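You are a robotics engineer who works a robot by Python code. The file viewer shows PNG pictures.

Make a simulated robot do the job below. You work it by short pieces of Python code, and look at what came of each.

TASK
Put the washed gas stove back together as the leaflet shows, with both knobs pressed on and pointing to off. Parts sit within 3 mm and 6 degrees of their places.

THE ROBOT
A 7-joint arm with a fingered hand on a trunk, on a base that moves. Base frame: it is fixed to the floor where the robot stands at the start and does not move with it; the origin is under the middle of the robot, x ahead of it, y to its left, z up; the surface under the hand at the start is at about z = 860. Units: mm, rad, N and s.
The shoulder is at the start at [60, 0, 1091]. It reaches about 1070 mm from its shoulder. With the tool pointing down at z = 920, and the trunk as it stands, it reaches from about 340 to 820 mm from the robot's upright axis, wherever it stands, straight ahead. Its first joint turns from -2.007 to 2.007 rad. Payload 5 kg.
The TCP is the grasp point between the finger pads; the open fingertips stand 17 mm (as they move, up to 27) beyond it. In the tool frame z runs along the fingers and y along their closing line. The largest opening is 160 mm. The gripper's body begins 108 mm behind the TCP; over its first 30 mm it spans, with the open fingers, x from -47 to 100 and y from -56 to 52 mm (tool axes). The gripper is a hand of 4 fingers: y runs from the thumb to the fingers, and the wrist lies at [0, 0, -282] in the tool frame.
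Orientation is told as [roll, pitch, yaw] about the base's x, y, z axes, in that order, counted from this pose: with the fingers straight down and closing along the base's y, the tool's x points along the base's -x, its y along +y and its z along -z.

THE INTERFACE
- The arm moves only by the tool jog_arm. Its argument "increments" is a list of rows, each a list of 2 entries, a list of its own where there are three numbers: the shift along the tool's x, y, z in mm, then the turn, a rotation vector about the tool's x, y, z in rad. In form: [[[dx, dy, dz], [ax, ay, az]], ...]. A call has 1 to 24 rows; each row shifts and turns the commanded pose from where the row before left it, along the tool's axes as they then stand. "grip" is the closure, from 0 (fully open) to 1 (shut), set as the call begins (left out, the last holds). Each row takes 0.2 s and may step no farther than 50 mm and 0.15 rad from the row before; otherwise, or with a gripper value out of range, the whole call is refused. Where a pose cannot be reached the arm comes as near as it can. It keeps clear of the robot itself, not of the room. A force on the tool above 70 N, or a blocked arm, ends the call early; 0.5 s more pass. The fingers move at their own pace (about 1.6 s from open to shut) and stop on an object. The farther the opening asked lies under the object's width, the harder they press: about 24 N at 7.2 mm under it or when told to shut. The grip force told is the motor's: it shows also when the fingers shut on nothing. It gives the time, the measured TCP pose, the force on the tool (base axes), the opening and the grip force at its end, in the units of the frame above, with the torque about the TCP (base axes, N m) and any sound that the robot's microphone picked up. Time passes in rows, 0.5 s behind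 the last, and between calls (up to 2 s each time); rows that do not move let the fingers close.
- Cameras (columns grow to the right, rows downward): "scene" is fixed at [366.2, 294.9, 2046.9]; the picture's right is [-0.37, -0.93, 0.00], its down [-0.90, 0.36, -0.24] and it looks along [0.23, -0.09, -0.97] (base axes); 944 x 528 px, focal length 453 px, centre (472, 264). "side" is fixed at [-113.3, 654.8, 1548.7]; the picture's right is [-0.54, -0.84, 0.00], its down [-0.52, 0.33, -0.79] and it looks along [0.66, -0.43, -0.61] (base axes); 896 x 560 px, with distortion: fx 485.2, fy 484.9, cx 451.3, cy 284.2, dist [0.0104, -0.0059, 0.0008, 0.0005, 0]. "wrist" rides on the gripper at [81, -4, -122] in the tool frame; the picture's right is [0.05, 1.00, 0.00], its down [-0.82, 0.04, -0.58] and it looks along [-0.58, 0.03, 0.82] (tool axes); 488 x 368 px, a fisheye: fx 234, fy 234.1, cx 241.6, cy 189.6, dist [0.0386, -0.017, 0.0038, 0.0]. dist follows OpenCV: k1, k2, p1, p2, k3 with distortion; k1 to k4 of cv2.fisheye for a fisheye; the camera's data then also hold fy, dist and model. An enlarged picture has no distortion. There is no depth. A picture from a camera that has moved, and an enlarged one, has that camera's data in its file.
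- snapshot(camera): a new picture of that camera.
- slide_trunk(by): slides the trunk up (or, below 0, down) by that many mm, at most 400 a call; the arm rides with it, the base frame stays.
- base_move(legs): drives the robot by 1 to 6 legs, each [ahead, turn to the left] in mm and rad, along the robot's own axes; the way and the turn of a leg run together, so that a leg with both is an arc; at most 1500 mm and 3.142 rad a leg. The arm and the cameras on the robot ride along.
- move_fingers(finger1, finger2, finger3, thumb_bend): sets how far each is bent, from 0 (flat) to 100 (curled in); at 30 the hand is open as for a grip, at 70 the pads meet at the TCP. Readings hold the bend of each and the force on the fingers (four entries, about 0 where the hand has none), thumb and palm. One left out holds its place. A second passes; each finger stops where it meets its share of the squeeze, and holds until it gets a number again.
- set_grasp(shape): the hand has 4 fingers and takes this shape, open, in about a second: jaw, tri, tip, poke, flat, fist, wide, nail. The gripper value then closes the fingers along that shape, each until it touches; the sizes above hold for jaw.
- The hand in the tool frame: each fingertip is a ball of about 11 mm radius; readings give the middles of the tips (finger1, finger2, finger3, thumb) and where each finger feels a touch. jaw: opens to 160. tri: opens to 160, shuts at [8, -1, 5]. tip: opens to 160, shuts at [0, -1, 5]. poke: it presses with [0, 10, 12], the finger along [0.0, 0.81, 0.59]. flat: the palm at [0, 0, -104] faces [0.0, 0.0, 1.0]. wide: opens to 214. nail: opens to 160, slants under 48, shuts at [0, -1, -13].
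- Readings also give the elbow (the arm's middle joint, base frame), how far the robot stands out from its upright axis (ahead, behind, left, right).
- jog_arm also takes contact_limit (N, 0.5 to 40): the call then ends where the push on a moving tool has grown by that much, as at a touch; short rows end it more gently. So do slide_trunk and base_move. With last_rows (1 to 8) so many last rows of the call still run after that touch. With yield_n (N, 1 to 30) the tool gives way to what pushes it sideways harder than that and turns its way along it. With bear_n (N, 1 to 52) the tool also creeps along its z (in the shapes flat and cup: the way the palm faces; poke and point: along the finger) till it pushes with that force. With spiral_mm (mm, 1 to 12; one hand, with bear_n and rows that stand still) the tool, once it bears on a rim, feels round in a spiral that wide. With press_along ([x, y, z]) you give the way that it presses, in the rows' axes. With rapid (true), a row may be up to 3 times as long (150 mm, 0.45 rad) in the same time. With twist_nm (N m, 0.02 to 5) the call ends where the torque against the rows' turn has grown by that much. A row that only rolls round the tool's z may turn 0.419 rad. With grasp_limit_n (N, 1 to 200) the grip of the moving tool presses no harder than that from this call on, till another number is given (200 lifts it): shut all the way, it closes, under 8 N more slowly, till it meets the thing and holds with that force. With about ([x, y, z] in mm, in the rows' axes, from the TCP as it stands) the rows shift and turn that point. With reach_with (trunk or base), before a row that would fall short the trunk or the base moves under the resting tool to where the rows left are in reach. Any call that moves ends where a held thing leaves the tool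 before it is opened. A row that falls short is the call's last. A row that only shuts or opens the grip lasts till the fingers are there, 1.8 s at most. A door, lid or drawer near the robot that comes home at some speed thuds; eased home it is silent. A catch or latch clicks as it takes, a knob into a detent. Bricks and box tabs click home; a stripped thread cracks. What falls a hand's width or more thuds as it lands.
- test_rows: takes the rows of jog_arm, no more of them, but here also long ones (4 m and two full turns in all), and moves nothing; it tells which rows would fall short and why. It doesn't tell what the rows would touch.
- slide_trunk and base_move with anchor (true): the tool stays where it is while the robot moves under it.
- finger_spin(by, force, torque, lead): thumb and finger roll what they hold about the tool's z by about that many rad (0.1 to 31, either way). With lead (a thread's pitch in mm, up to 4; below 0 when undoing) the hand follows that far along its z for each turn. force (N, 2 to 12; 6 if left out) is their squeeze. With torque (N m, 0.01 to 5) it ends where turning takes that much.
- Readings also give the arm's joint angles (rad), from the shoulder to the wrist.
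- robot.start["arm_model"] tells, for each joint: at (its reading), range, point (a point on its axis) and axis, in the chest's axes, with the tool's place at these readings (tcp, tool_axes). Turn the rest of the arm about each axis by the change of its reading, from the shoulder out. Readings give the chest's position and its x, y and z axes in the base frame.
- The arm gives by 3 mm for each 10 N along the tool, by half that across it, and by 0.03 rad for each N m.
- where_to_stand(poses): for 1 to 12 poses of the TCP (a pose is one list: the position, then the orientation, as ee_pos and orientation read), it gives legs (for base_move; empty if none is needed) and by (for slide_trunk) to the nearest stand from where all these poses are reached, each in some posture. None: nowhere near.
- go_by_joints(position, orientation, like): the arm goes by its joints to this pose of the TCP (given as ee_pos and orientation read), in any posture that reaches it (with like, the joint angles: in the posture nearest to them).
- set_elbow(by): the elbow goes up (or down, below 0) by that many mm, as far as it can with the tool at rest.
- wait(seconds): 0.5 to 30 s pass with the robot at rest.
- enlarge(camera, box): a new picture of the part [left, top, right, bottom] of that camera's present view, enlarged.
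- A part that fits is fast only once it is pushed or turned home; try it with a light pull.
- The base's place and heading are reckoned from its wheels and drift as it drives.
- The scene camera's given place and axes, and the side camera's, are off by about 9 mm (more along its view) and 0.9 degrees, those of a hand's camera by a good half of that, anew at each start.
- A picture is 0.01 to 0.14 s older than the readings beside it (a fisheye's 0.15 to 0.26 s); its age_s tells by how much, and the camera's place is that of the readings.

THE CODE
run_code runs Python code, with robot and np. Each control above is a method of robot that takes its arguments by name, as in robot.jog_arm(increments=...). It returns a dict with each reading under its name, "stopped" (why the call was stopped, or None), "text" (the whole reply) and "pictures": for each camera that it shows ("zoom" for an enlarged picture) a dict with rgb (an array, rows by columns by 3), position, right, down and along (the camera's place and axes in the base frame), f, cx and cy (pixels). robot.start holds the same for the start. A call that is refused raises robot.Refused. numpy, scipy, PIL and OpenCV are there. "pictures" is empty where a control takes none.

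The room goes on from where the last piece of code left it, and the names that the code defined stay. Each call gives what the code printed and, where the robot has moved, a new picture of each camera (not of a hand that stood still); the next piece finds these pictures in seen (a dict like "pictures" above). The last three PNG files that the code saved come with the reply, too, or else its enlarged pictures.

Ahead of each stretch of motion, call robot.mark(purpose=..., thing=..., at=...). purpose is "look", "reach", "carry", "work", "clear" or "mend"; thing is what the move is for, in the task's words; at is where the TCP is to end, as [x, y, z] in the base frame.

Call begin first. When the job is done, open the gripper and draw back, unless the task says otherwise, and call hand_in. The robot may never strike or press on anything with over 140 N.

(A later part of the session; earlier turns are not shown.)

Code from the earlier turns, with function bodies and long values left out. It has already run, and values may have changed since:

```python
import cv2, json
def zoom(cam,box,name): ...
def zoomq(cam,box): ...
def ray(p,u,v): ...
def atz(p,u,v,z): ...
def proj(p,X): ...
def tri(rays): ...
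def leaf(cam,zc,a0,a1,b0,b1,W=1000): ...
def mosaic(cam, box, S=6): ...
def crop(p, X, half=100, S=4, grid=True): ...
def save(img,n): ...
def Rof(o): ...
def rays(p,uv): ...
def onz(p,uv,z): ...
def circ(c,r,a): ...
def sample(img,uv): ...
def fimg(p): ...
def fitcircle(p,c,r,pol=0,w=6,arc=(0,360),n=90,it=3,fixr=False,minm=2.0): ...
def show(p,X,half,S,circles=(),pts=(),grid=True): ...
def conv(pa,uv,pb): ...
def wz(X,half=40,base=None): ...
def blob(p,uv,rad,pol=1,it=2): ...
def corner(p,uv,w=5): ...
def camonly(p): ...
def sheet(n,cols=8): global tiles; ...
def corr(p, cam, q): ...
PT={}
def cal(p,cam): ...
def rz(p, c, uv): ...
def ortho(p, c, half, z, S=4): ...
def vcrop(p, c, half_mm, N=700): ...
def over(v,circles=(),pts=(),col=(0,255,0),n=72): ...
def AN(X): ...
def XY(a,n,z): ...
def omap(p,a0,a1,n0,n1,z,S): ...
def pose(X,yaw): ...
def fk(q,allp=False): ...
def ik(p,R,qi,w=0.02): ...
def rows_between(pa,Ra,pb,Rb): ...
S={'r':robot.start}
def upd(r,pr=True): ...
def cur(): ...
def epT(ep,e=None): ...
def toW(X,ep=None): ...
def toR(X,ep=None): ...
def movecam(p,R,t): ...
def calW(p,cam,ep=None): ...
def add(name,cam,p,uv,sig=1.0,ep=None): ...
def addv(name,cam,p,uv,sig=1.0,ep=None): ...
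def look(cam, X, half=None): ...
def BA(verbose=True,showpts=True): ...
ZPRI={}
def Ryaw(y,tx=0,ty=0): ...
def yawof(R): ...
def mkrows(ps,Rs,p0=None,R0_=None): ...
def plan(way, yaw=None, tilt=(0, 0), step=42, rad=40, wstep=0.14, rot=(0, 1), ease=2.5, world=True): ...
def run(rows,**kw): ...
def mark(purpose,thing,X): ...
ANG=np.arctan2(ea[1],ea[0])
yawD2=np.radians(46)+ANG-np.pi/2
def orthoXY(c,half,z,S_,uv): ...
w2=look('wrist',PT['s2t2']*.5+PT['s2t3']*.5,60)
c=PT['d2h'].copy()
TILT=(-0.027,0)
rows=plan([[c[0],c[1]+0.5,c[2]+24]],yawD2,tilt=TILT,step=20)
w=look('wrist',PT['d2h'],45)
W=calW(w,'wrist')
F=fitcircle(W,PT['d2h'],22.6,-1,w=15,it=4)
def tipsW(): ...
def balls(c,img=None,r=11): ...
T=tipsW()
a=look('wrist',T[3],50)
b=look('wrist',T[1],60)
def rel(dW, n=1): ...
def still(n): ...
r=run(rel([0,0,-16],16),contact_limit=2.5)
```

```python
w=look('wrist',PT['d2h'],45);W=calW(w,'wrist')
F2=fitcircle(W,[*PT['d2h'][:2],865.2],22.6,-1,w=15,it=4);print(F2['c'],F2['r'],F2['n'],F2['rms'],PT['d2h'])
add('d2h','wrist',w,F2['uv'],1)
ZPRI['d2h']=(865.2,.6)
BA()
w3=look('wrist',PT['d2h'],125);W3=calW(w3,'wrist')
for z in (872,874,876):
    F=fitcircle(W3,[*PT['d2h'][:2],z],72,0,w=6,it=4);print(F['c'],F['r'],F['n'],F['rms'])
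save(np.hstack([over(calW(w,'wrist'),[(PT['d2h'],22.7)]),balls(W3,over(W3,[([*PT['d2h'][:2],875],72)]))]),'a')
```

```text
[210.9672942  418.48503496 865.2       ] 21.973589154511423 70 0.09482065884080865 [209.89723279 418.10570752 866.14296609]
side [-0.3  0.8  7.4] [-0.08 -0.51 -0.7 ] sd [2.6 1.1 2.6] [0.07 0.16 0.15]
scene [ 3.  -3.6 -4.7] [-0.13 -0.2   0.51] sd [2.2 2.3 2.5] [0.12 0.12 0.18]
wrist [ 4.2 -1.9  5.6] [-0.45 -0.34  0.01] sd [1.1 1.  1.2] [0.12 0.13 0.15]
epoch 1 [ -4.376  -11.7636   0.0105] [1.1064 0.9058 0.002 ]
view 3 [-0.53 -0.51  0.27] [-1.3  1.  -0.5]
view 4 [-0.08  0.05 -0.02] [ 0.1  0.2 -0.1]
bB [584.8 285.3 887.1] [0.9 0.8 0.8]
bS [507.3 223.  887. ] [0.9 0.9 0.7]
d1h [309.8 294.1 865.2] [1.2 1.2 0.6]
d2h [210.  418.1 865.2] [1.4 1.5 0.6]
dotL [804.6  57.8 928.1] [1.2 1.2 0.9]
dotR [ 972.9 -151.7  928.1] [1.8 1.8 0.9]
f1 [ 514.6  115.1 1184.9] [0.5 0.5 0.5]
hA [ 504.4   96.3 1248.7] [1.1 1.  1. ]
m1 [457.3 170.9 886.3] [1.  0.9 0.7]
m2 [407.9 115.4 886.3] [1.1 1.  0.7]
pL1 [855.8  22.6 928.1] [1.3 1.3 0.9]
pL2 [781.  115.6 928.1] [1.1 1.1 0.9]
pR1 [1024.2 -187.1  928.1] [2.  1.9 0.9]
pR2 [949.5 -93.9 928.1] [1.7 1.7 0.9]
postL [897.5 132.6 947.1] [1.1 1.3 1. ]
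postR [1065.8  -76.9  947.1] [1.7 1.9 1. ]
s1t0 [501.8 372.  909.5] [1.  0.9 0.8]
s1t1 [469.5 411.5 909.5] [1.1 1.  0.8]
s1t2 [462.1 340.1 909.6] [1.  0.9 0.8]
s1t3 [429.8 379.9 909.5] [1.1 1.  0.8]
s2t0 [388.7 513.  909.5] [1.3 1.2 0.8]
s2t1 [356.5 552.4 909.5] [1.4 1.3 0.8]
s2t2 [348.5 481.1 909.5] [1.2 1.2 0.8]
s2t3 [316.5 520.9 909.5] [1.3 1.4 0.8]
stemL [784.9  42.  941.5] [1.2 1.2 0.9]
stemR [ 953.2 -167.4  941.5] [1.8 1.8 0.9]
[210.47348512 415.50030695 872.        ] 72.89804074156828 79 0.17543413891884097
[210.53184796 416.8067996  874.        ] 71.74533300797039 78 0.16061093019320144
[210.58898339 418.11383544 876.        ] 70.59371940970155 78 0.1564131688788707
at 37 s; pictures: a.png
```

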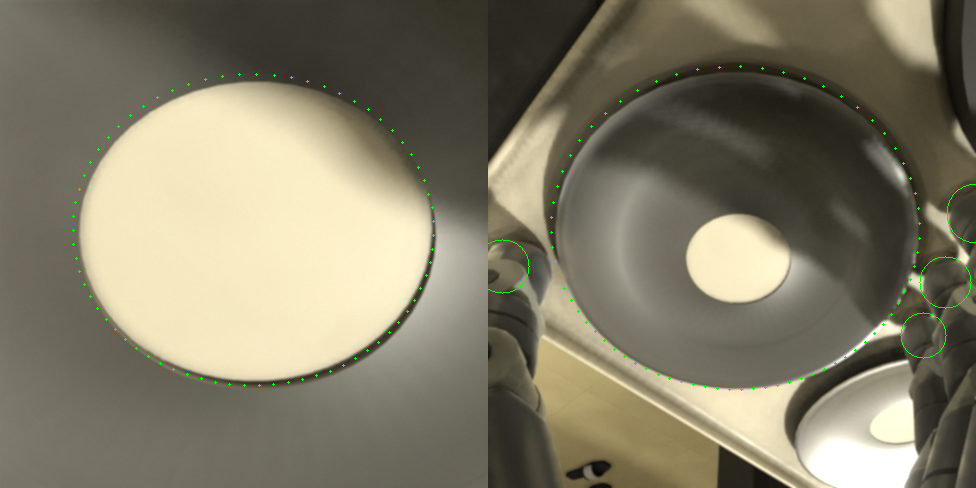

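```python
rows=rel([1.8,-0.8,1.5],1)+[[[0.,0.,0.],[0.,0.,0.]]]*7
r=run(rows,grip=0.3,grasp_limit_n=12);print(r['text'])
```

```text
stopped: None | pos [224.0, 430.9, 884.3] ori [0.031, 0.001, -1.671] F [-1.3, 0.1, 2.6] T [-0.01, -0.19, -0.02] w 129.0 gf 12.0
  world [211.4 418.2 884.3] aim err [1.5 0.1 1. ] tips [[30.5, 72.8, 7.0], [0.5, 76.4, 5.9], [-29.2, 70.4, 7.1], [-0.1, -78.4, 4.7]] ff [2.6, 4.6, 1.7, 0.0, 10.2, 0.1]
   mean force [-0.84, -0.13, 1.45]
   touch [[26.5, 66.0, 12.1], [-0.1, 70.7, 11.4], [-25.9, 64.3, 11.8], [-0.7, -69.5, 6.2]]
   joints allow a turn about the tool's z of [1.745, -4.538]
clock: 38.5
ee_pos: [224.0, 430.9, 884.3]
orientation: [0.031, 0.001, -1.671]
ft_force: [-1.3, 0.1, 2.6]
mean force: [-0.84, -0.13, 1.45]
wrist_torque: [-0.01, -0.19, -0.02]
gripper_width: 129.0
grip_force: 12.0
shape: jaw
bend: [39.0, 37.0, 40.0, 37.0]
finger forces: [2.6, 4.6, 1.7, 0.0, 10.2, 0.1]
fingertips: [[30.5, 72.8, 7.0], [0.5, 76.4, 5.9], [-29.2, 70.4, 7.1], [-0.1, -78.4, 4.7]]
touch: [[26.5, 66.0, 12.1], [-0.1, 70.7, 11.4], [-25.9, 64.3, 11.8], [-0.7, -69.5, 6.2]]
joint angles: [-1.096, 1.299, -0.047, 0.71, -0.365, 1.347, 1.473]
elbow: [279.9, 65.6, 1300.3]
joints allow a turn about the tool's z of: [1.745, -4.538]
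trunk travel left (down, up): [-840.0, 150.0]
robot x, y, heading: [305.4, -349.3, 0.673]
stands out: [517.0, 302.0, 751.0, 345.0]
chest position: [307.9, -348.7, 1230.5]
chest axes: [[0.78, 0.6258, 0.0002], [-0.6258, 0.78, -0.0002], [-0.0003, 0.0001, 1.0]]
at 39 s; pictures: scene, wrist, side
```

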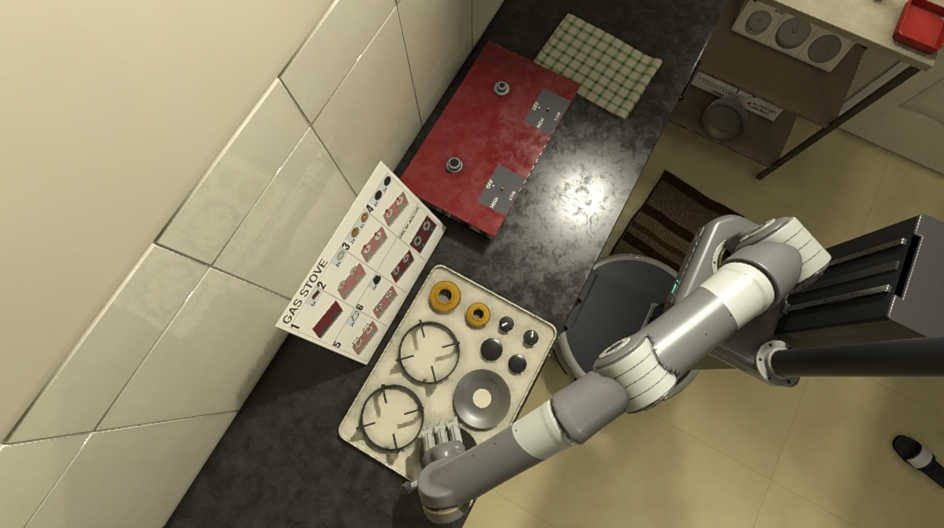

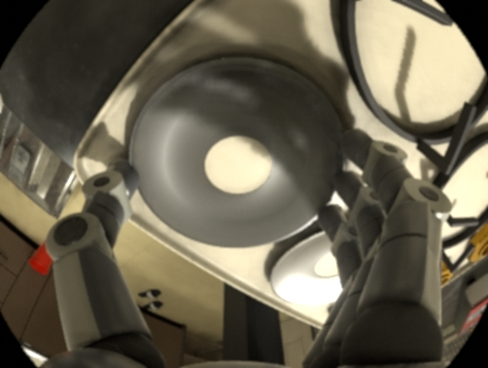

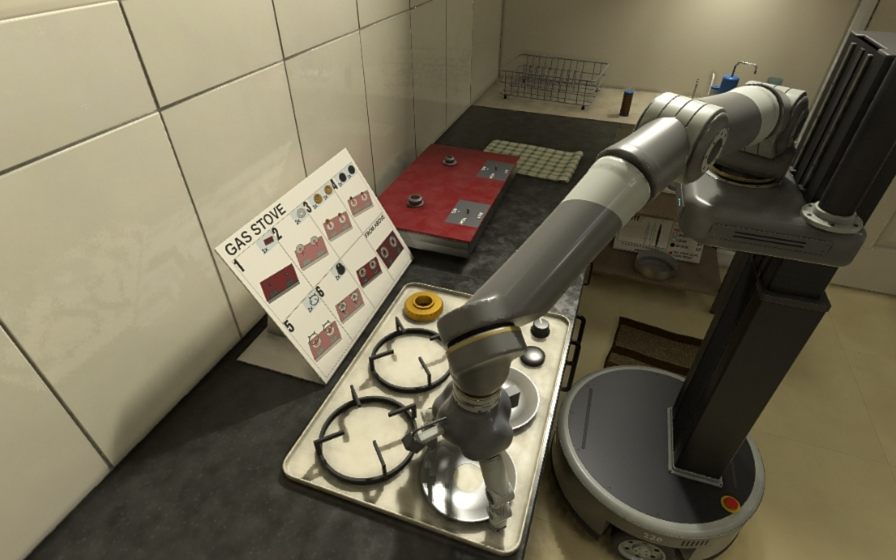

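```python
mark('mend','drip dish',[210.6,418.2,881])
TILT=(-0.007,0)
rows=plan([[211.2,418.2,881.0]],yawD2,tilt=TILT,step=1.5,ease=0)
aim=S['aim'];rows=[[[0.,0.,0.],[0.,0.,0.]]]*2+rows
r=run(rows,grip=0.05)
```

```text
stopped: None | pos [224.1, 431.7, 881.0] ori [0.002, -0.001, -1.671] F [0.1, 0.9, 0.2] T [0.02, -0.05, -0.02] w 151.3 gf 0.1
  world [211.5 419.  881. ] aim err [0.3 0.8 0. ] tips [[29.6, 86.7, 6.1], [0.2, 87.3, 5.3], [-30.4, 87.3, 5.9], [-0.6, -89.3, 3.7]] ff [0.2, 0.0, 0.0, 0.0, 0.2, 0.0]
   joints allow a turn about the tool's z of [1.745, -4.538]
at 41 s; pictures: scene, wrist, side
```

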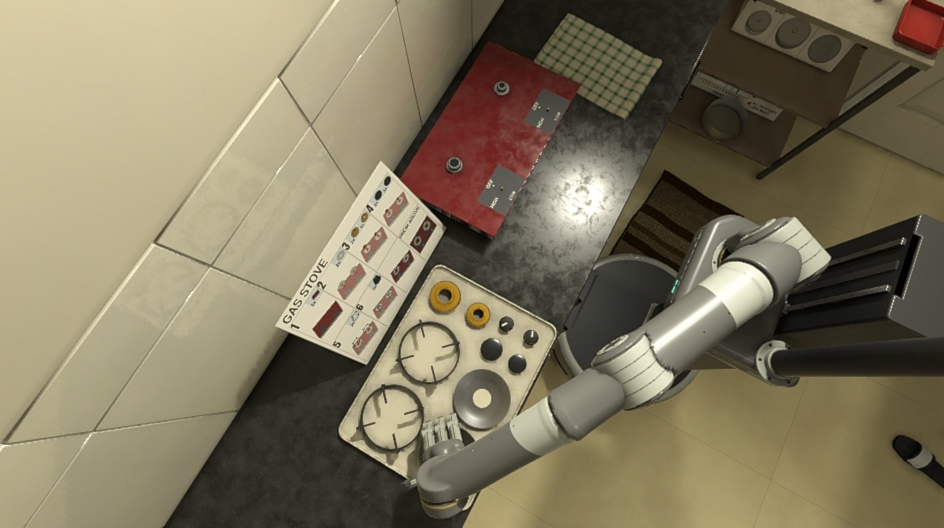

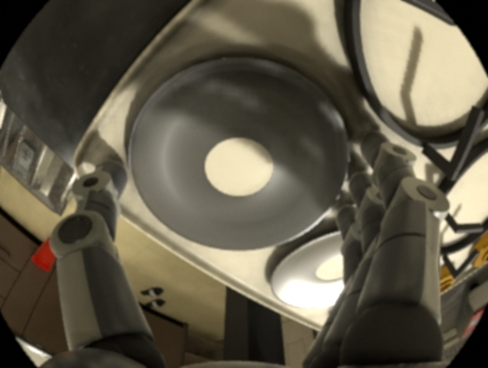

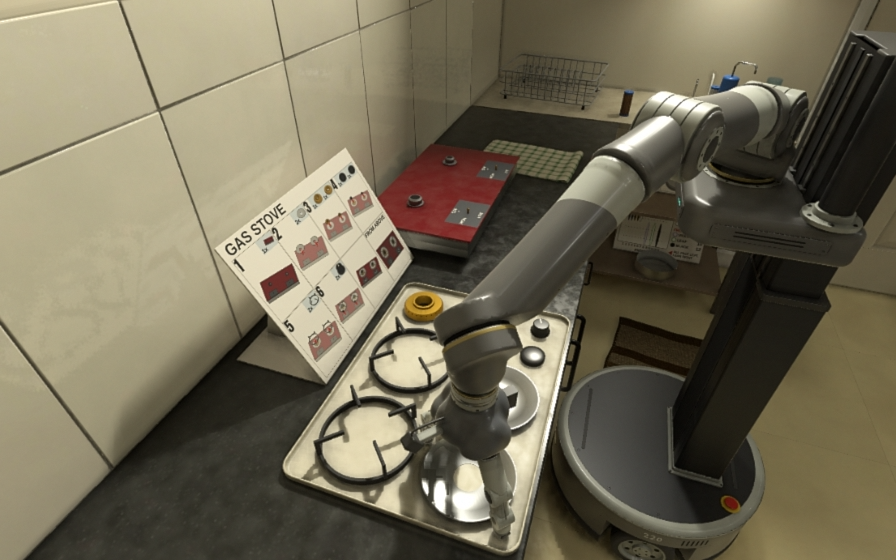

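```python
mark('reach','drip dish',[211,418.2,881])
r=run(still(6),grip=0.3,grasp_limit_n=12)
```

```text
stopped: None | pos [223.4, 430.2, 881.3] ori [0.005, -0.005, -1.671] F [0.8, 0.1, 3.2] T [-0.07, -0.07, 0.04] w 130.2 gf 12.8
  world [210.9 417.5 881.3] aim err [-0.7 -1.5  0.3] tips [[29.7, 74.1, 5.8], [-0.1, 77.2, 5.5], [-30.4, 72.0, 7.3], [0.9, -80.1, 4.9]] ff [2.4, 5.8, 2.9, 0.0, 10.1, 0.0]
   mean force [0.23, -0.21, 2.33]
   touch [[25.8, 66.3, 3.3], [0.2, 69.0, 3.1], [-27.8, 75.2, 14.7], [0.5, -70.1, 6.2]]
   joints allow a turn about the tool's z of [1.745, -4.538]
at 42 s; pictures: scene, wrist, side
```

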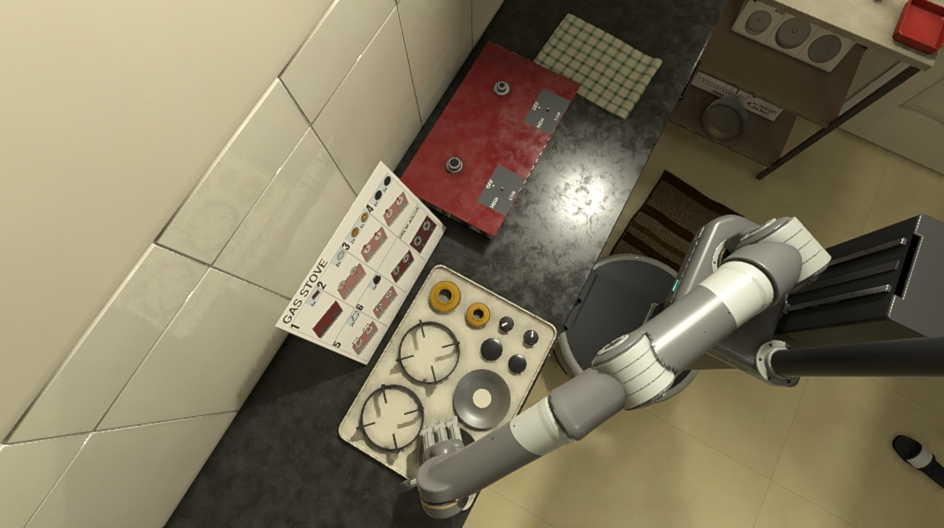

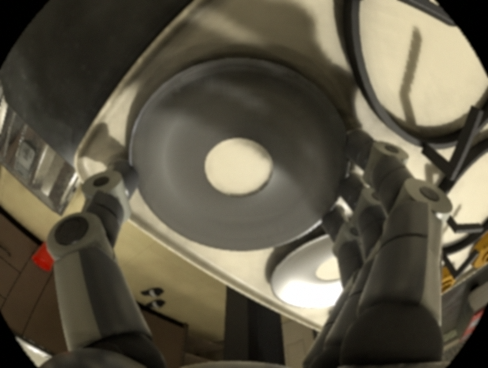

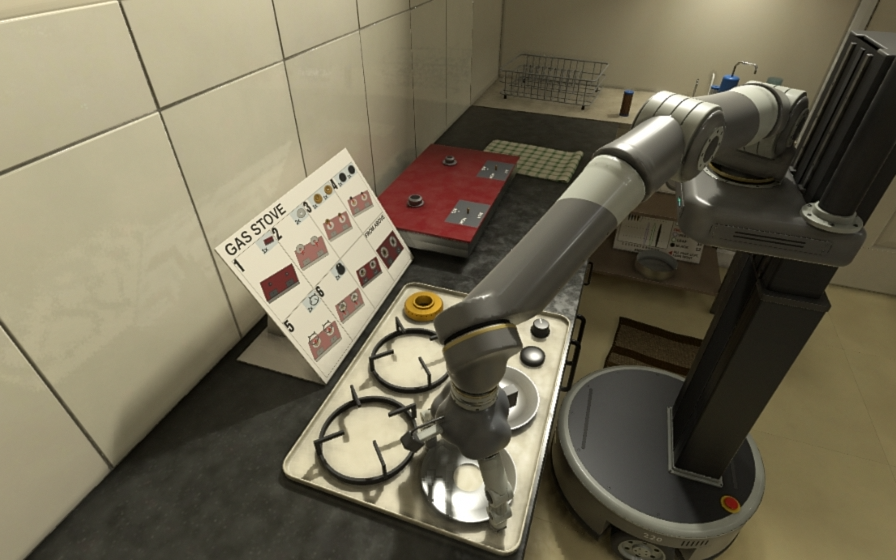

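```python
mark('carry','drip dish',[*PT['postL'][:2],946])
rows=plan([[210.9,417.5,955]],None,tilt=TILT,step=16)
r=run(rows)
```

```text
stopped: stopped in row 5: the held thing left the tool; the commanded pose is now the measured one | pos [222.9, 430.7, 905.6] ori [0.003, -0.003, -1.67] F [-0.2, 0.2, 0.4] T [0.02, -0.01, -0.01] w 108.0 gf 12.4
  world [210.3 418.  905.6] aim err [ -0.5   0.5 -49.4] tips [[30.0, 64.8, 7.3], [0.0, 63.4, 6.0], [-30.2, 62.3, 6.5], [0.3, -65.9, 5.6]] ff [0.0, 0.0, 0.0, 0.0, 0.1, 0.1]
   joints allow a turn about the tool's z of [1.745, -4.538]
   stopped in row 5 the held thing left the tool; the commanded pose is now the measured one
at 44 s; pictures: scene, wrist, side
```

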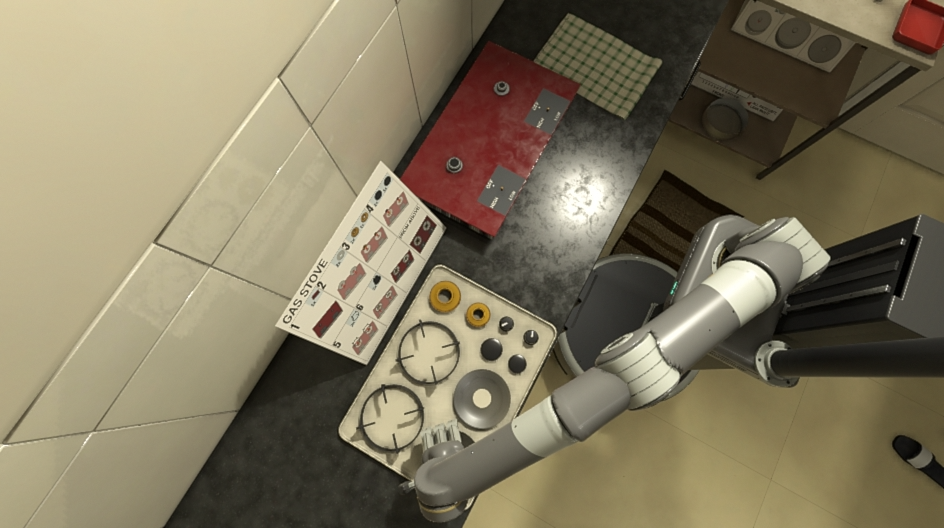

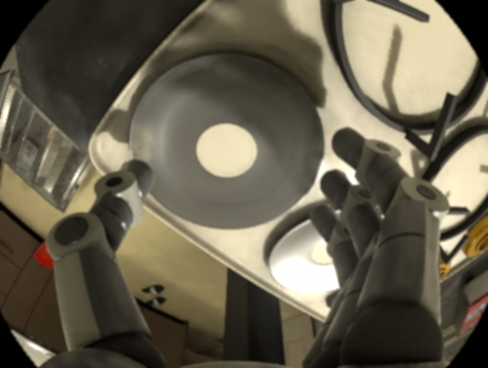

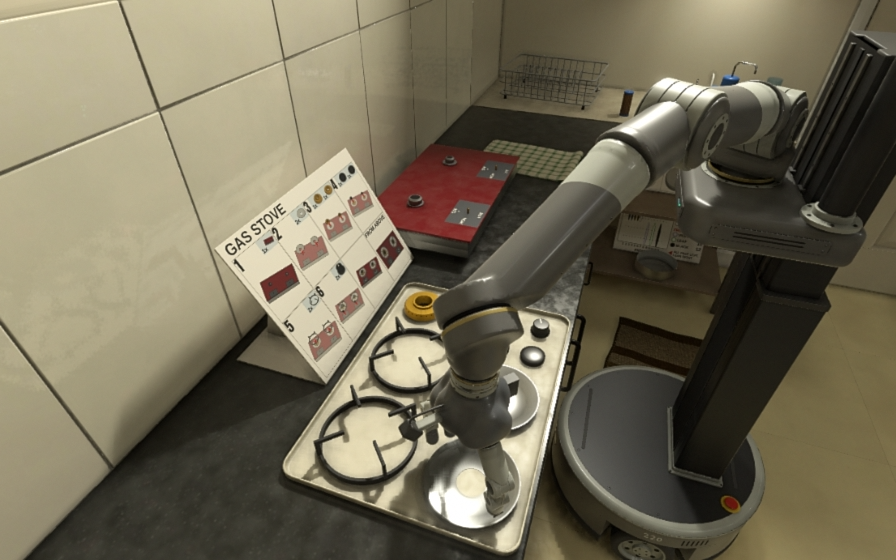

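```python
print(S['r']['text'])
T=tipsW()
a=look('side',T[3],30);b=look('side',T[0],30)
save(np.vstack([balls(calW(a,'side')),balls(calW(b,'side'))]),'a')
a=look('wrist',T[3],40);b=look('wrist',T[0],40);w3=look('wrist',PT['d2h'],125);W3=calW(w3,'wrist')
def sph(c,img=None,r=11):
    img=c['rgb'].copy() if img is None else img
    for t in tipsW():
        d=t-c['position'];d/=np.linalg.norm(d);u=np.cross(d,[0,0,1]);u/=np.linalg.norm(u);v=np.cross(d,u)
        aa=np.linspace(0,2*np.pi,40)
        for q in proj(c,t+r*(np.outer(np.cos(aa),u)+np.outer(np.sin(aa),v))): cv2.circle(img,(int(q[0]),int(q[1])),1,(0,255,0),-1)
    return img
save(np.hstack([sph(calW(a,'wrist')),sph(calW(b,'wrist')),sph(W3)]),'b')
w=look('wrist',PT['d2h'],45);W=calW(w,'wrist')
F2=fitcircle(W,atz(calW(seen['wrist'],'wrist'),227,150,865.2),22.3,-1,w=15,it=4);print(F2['c'],F2['r'],F2['n'],F2['rms'],PT['d2h'])
```

```text
clock: 43.6
ee_pos: [222.9, 430.7, 905.6]
orientation: [0.003, -0.003, -1.67]
ft_force: [-0.2, 0.2, 0.4]
wrist_torque: [0.02, -0.01, -0.01]
gripper_width: 108.0
grip_force: 12.4
shape: jaw
bend: [43.0, 44.0, 44.0, 43.0]
finger forces: [0.0, 0.0, 0.0, 0.0, 0.1, 0.1]
fingertips: [[30.0, 64.8, 7.3], [0.0, 63.4, 6.0], [-30.2, 62.3, 6.5], [0.3, -65.9, 5.6]]
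joint angles: [-1.082, 1.253, -0.033, 0.745, -0.347, 1.354, 1.45]
elbow: [285.5, 61.3, 1315.1]
joints allow a turn about the tool's z of: [1.745, -4.538]
trunk travel left (down, up): [-840.0, 150.0]
robot x, y, heading: [305.4, -349.3, 0.673]
stands out: [517.0, 302.0, 748.0, 345.0]
chest position: [308.1, -348.5, 1230.5]
chest axes: [[0.78, 0.6258, 0.0], [-0.6258, 0.78, -0.0003], [-0.0002, 0.0002, 1.0]]
stopped in row 5: the held thing left the tool; the commanded pose is now the measured one
[203.50684657 418.11510955 865.2       ] 22.205234532975762 79 0.11672941614038611 [209.99925481 418.12354743 865.23797913]
at 44 s; pictures: a.png, b.png
```

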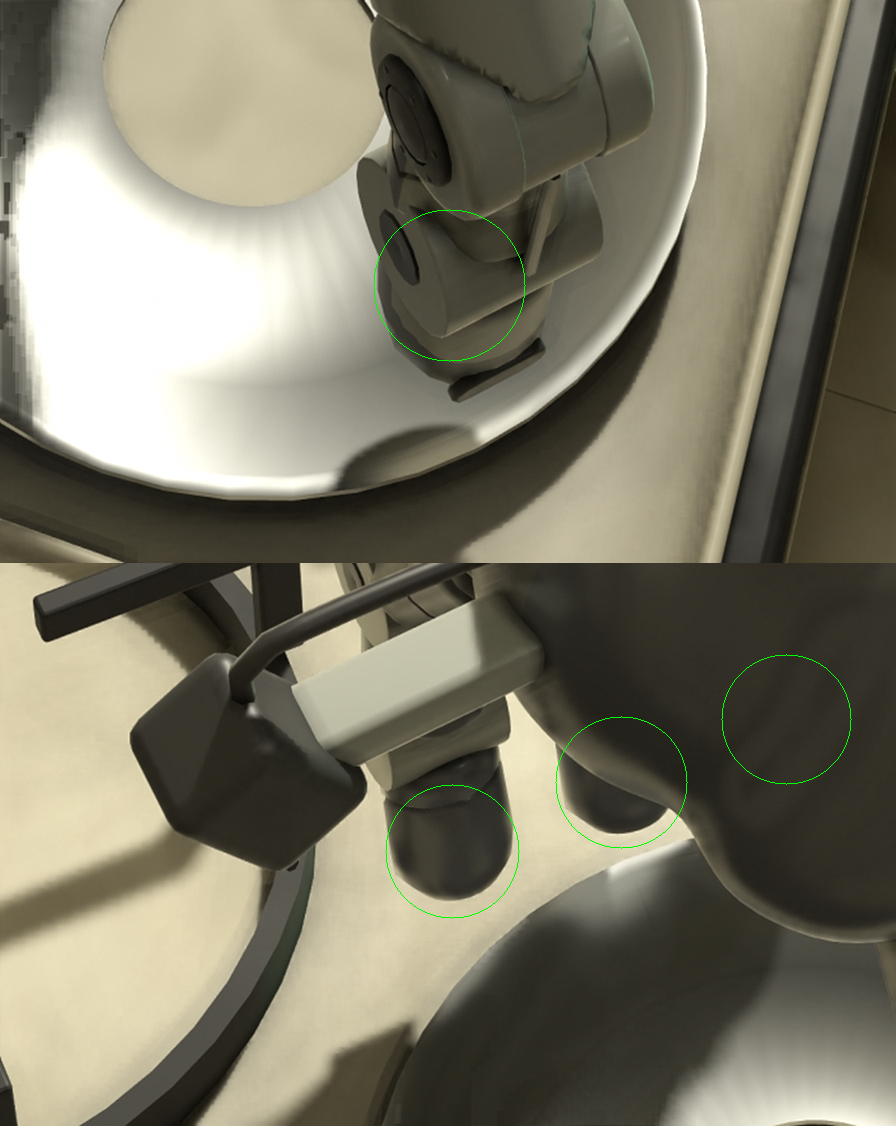

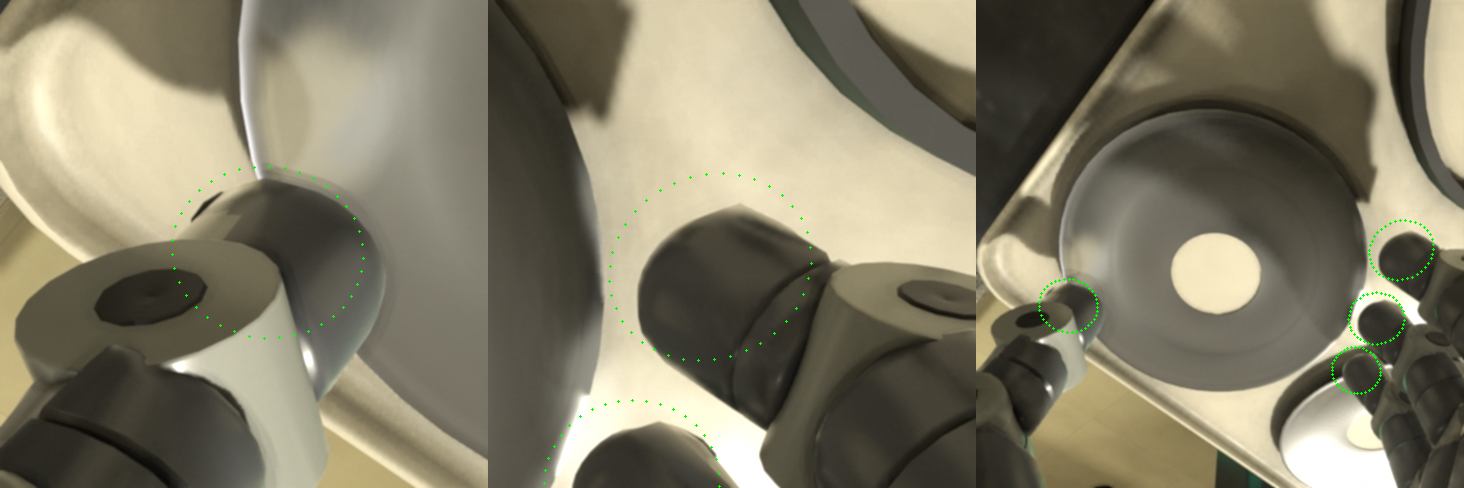

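```python
cD=F2['c'].copy()
mark('mend','drip dish',[cD[0]+3,cD[1],880])
TILT=(-0.015,0)
rows=plan([[cD[0]+3,cD[1]-.3,900],[cD[0]+3,cD[1]-.3,882.5]],yawD2,tilt=TILT,step=6,rad=3,ease=1.5)
rows=[[[0.,0.,0.],[0.,0.,0.]]]*2+rows
r=run(rows,grip=0.05)
if not r['stopped']: r=run(still(6),bear_n=8)
```

```text
stopped: None | pos [220.1, 428.7, 884.5] ori [0.016, 0.004, -1.669] F [0.1, 0.2, -0.7] T [0.02, 0.01, 0.0] w 152.1 gf 0.0
  world [207.6 416.  884.5] aim err [ 1.  -1.9  2. ] tips [[29.5, 86.5, 6.1], [0.2, 86.5, 6.4], [-29.6, 86.9, 6.2], [-0.5, -88.6, 4.2]] ff [0.0, 0.0, 0.1, 0.0, 0.0, 0.1]
   joints allow a turn about the tool's z of [1.745, -4.712]
stopped: None | pos [220.9, 431.4, 878.5] ori [0.006, 0.006, -1.668] F [0.3, -1.1, 8.4] T [-0.07, 0.23, 0.03] w 151.7 gf 0.1
  world [208.3 418.7 878.5] aim err [ 0.8  2.7 -6. ] tips [[29.5, 86.5, 6.1], [0.0, 86.1, 5.8], [-29.6, 86.9, 6.2], [-0.5, -88.6, 4.2]] ff [0.7, 0.9, 1.7, 0.0, 5.2, 0.1]
   mean force [0.51, -0.57, 5.1]
   touch [[30.0, 85.6, 16.0], [-0.3, 85.8, 16.4], [-31.1, 87.3, 14.9], [-0.6, -90.9, 15.3]]
   joints allow a turn about the tool's z of [1.745, -4.712]
at 48 s; pictures: scene, wrist, side
```

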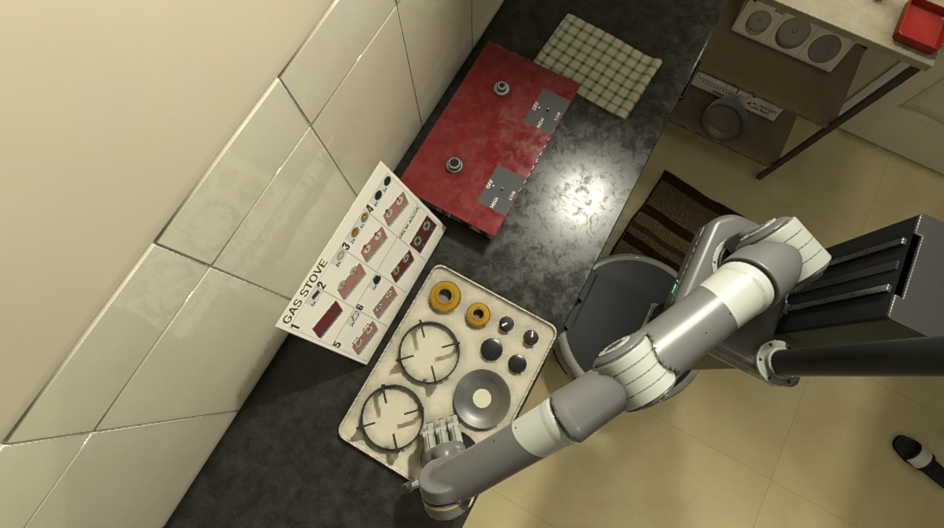

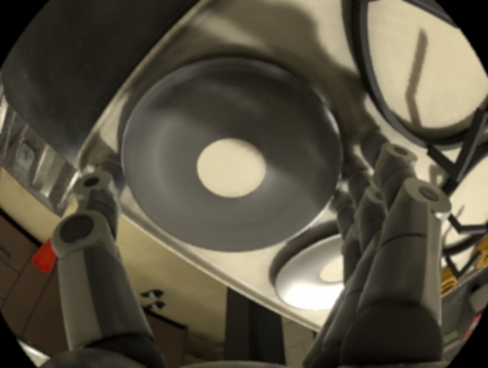

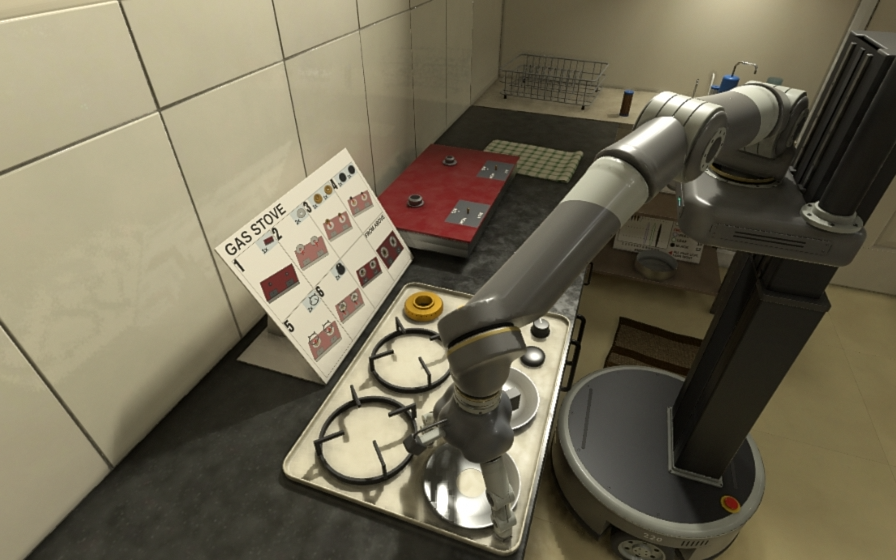

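```python
r=run(still(8),grip=0.3,grasp_limit_n=14,bear_n=7)
```

```text
stopped: None | pos [218.1, 430.9, 881.3] ori [0.012, 0.005, -1.668] F [-0.1, 0.3, 7.0] T [-0.04, -0.02, 0.0] w 130.4 gf 14.4
  world [205.5 418.1 881.3] aim err [-2.8 -0.5  2.8] tips [[30.1, 71.8, 6.9], [0.1, 75.6, 5.9], [-30.1, 73.2, 7.6], [0.0, -81.6, 4.9]] ff [3.0, 7.2, 3.1, 0.0, 13.2, 0.0]
   mean force [-0.22, 0.66, 8.07]
   touch [[25.5, 66.2, 8.1], [-0.3, 66.9, 5.5], [-33.2, 78.0, 18.1], [-0.1, -73.1, 6.7]]
   joints allow a turn about the tool's z of [1.745, -4.712]
at 50 s; pictures: scene, wrist, side
```

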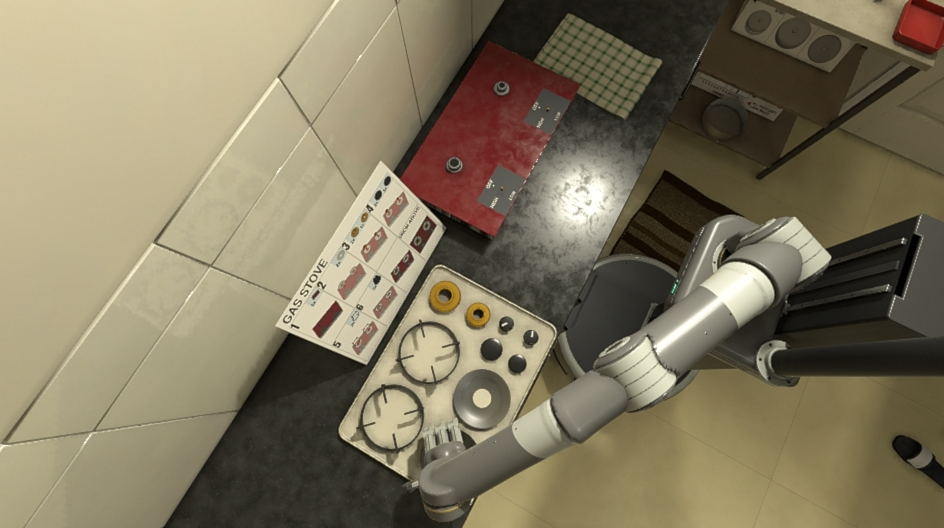

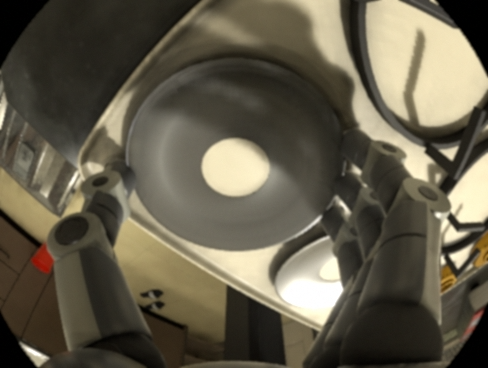

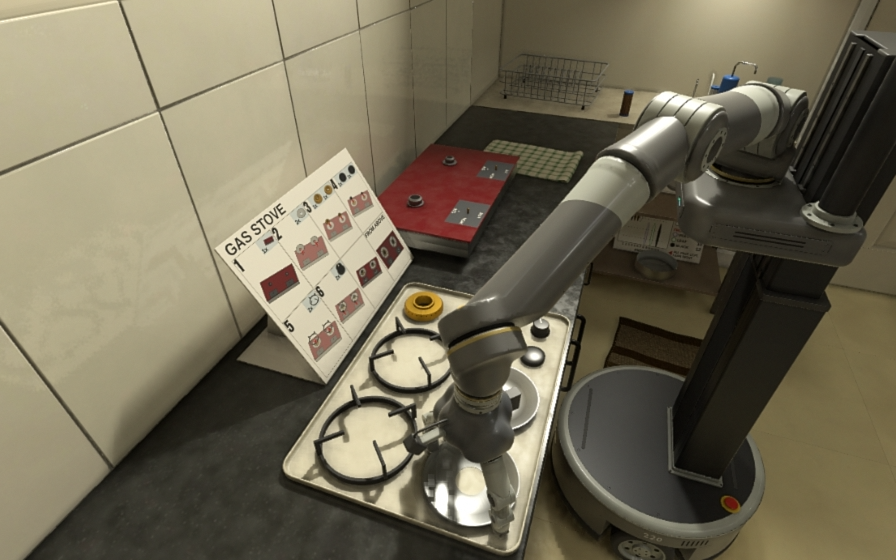

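```python
mark('carry','drip dish',[*PT['postL'][:2],946])
r=run(rel([0,0,6],4))
```

```text
stopped: None | pos [219.2, 430.7, 882.6] ori [0.012, 0.003, -1.668] F [-0.4, -0.1, -0.2] T [0.0, 0.01, 0.01] w 127.0 gf 14.2
  world [206.6 418.  882.6] aim err [ 1.1 -0.2 -4.7] tips [[30.0, 72.3, 6.3], [0.1, 75.6, 5.9], [-30.3, 71.2, 6.5], [0.1, -81.0, 4.5]] ff [4.0, 7.6, 1.2, 0.1, 12.3, 0.1]
   touch [[26.5, 63.5, 6.5], [0.2, 68.1, 6.7], [-25.8, 63.6, 6.7], [0.5, -70.9, 5.5]]
   joints allow a turn about the tool's z of [1.745, -4.712]
at 52 s; pictures: scene, wrist, side
```

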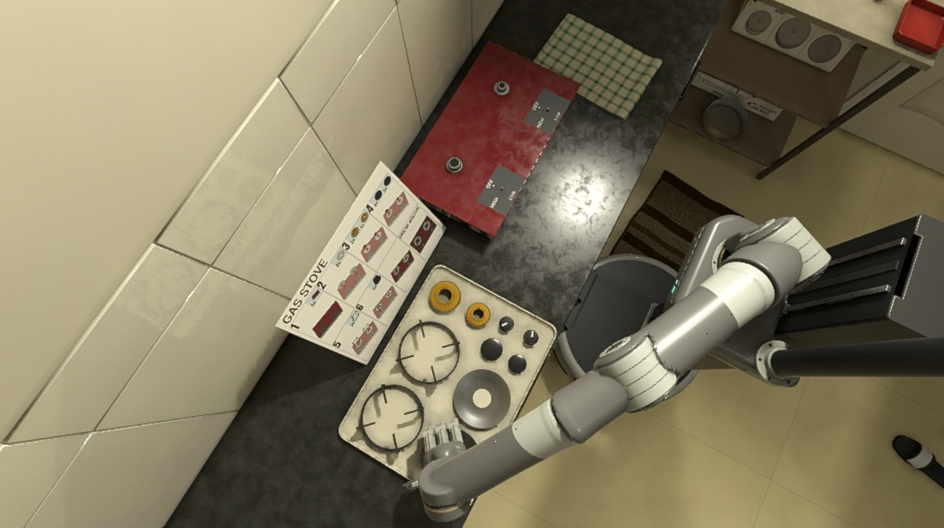

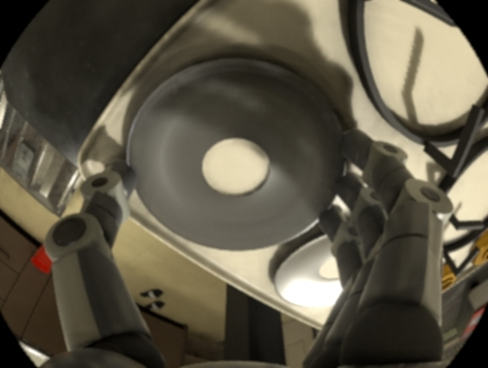

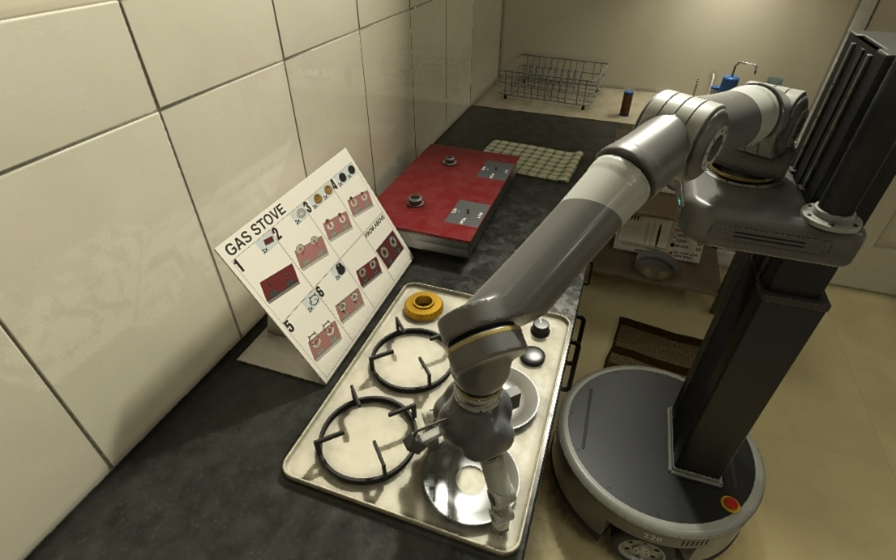

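```python
def hole(guess,r=22.3,pol=-1,w=15,half=48):
    z=look('wrist',guess,half);W=calW(z,'wrist')
    F=fitcircle(W,guess,r,pol,w=w,it=4); return z,W,F
p,R=cur()
z,W,F=hole([204,418,866]);uv0=conv(z,F['uv'],calW(seen['wrist'],'wrist')) if False else None
print(F['c'],F['r'],(F['uv']-[z['cx'],z['cy']])/z['f'])
r=run(rel([0,0,8],4)+[[[0.,0.,0.],[0.,0.,0.]]]*2)
z,W,F=hole([204,418,874]);print(F['c'],F['r'],(F['uv']-[z['cx'],z['cy']])/z['f'])
```

```text
[206.33160059 417.47683116 866.        ] 21.029442589856096 [-0.03095962 -0.09145626]
stopped: None | pos [219.9, 430.7, 891.9] ori [0.014, 0.003, -1.67] F [-0.8, 0.6, -0.4] T [0.0, -0.03, 0.04] w 126.5 gf 14.0
  world [207.3 418.  891.9] aim err [0.7 0.  1.3] tips [[30.0, 72.3, 6.3], [0.1, 75.6, 5.9], [-30.3, 71.2, 6.5], [0.1, -81.0, 4.5]] ff [3.7, 7.8, 0.9, 0.0, 11.8, 0.1]
   mean force [0.02, 0.15, -0.21]
   touch [[26.0, 64.5, 6.2], [0.2, 68.3, 5.7], [-24.7, 62.8, 6.5], [-0.2, -71.0, 6.0]]
   joints allow a turn about the tool's z of [1.745, -4.712]
[206.12508798 416.92996227 874.        ] 21.84645045881672 [-0.02914442 -0.08502144]
at 53 s; pictures: scene, wrist, side, 162_zoom.png, 165_zoom.png
```

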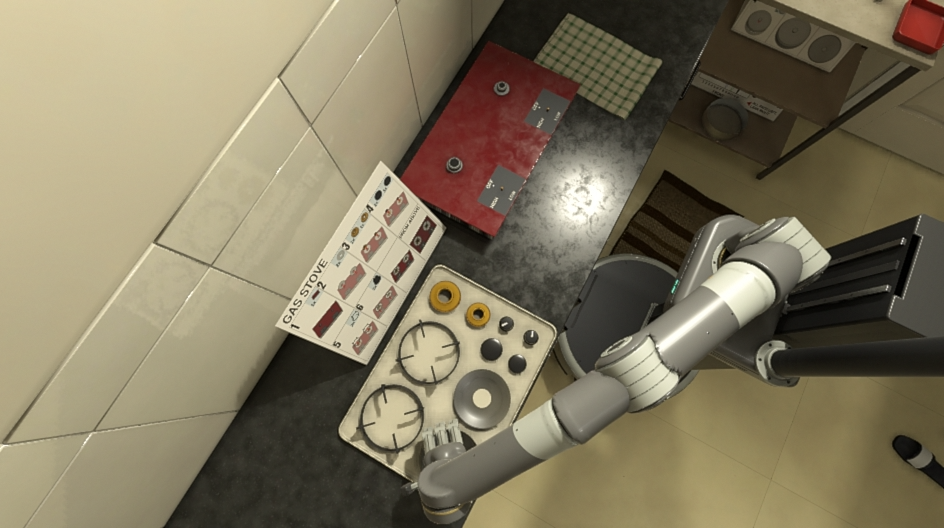

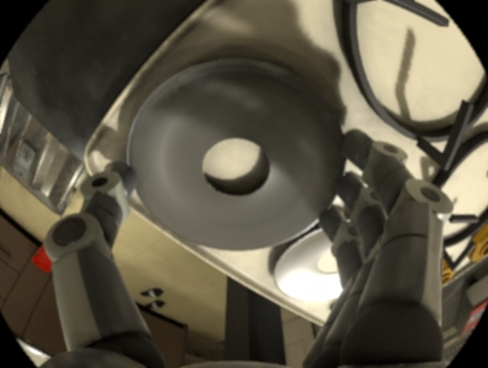

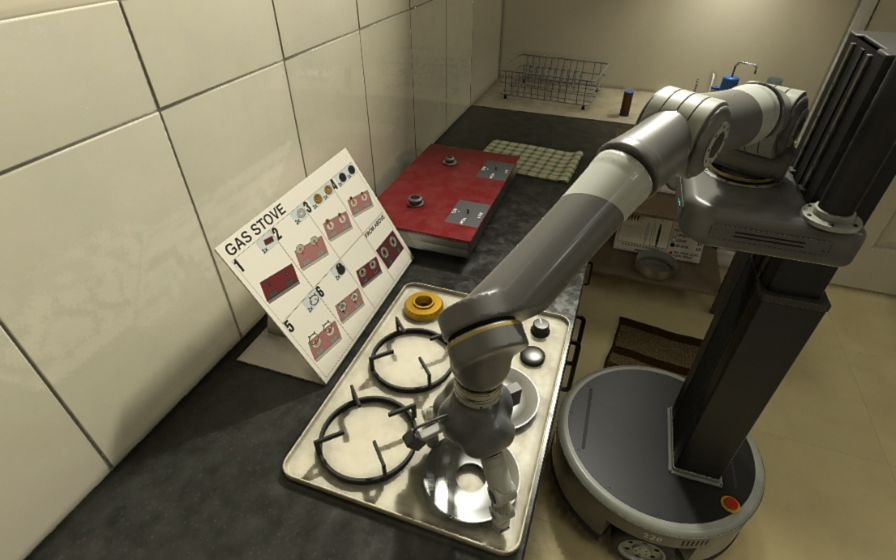

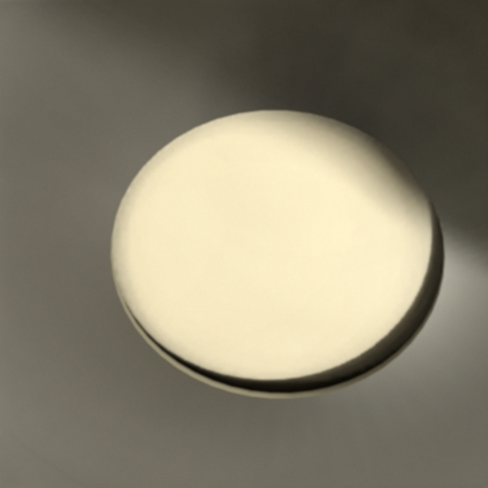

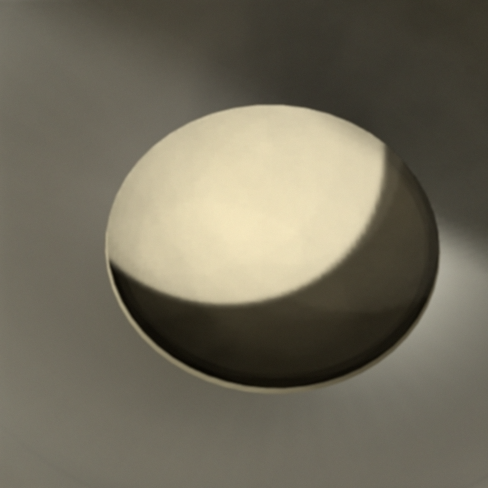

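```python
p,R=cur();pw=toW(p)
yawP=ANG
way=[[pw[0],pw[1],965],XY(340,560,1000),[*PT['postL'][:2],1000],[*PT['postL'][:2],976]]
rows=plan(way,yawP,tilt=(-0.013,0),step=36,rad=70,ease=4,rot=(.08,.9));print(len(rows))
print(robot.test_rows(increments=rows[:24])['text'])
S['rows']=rows
```

```text
28
every row is in reach
fingertips at the last pose, as now bent (base frame): [[880.0, 194.0, 993.0], [902.0, 172.0, 993.0], [917.0, 146.0, 992.0], [779.0, 75.0, 993.0]]
at 53 s; pictures: scene, wrist, side
```

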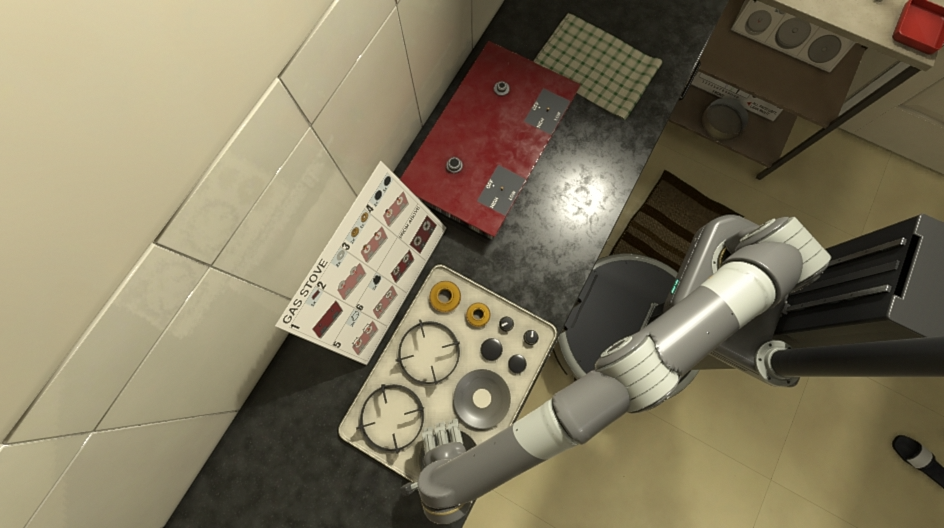

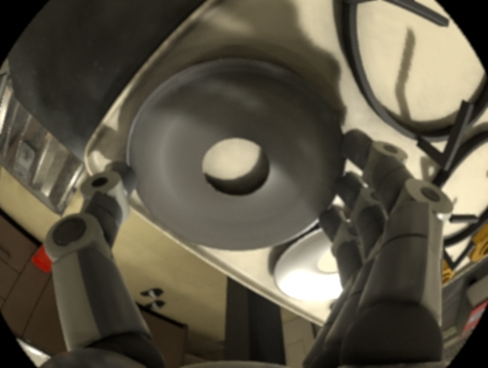

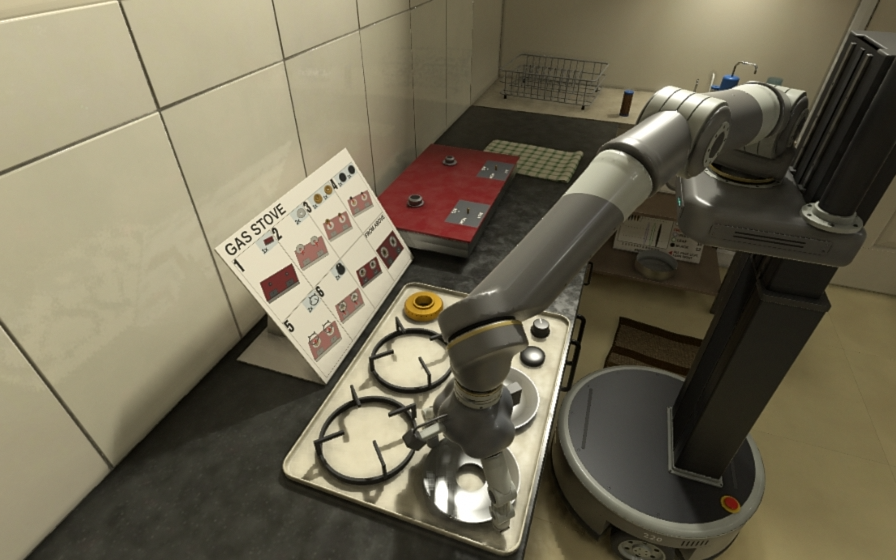

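```python
for stp in range(36,50):
    rows=plan(way,yawP,tilt=(-0.013,0),step=stp,rad=70,ease=4,rot=(.08,.9))
    if len(rows)<=24: break
print(stp,len(rows))
r=run(rows)
```

```text
43 24
stopped: stopped in row 15: the held thing left the tool; the commanded pose is now the measured one | pos [562.2, 167.4, 990.7] ori [0.01, 0.002, -1.211] F [0.3, -0.3, 0.0] T [0.0, 0.04, -0.01] w 108.0 gf 14.1
  world [552.4 158.3 990.7] aim err [-344.8   29.3   14.7] tips [[30.8, 63.7, 6.9], [0.7, 63.8, 7.9], [-30.2, 64.8, 6.2], [0.0, -67.4, 5.4]] ff [0.0, 0.0, 0.0, 0.1, 0.0, 0.0]
   joints allow a turn about the tool's z of [4.014, -4.189]
   stopped in row 15 the held thing left the tool; the commanded pose is now the measured one
at 56 s; pictures: scene, wrist, side
```

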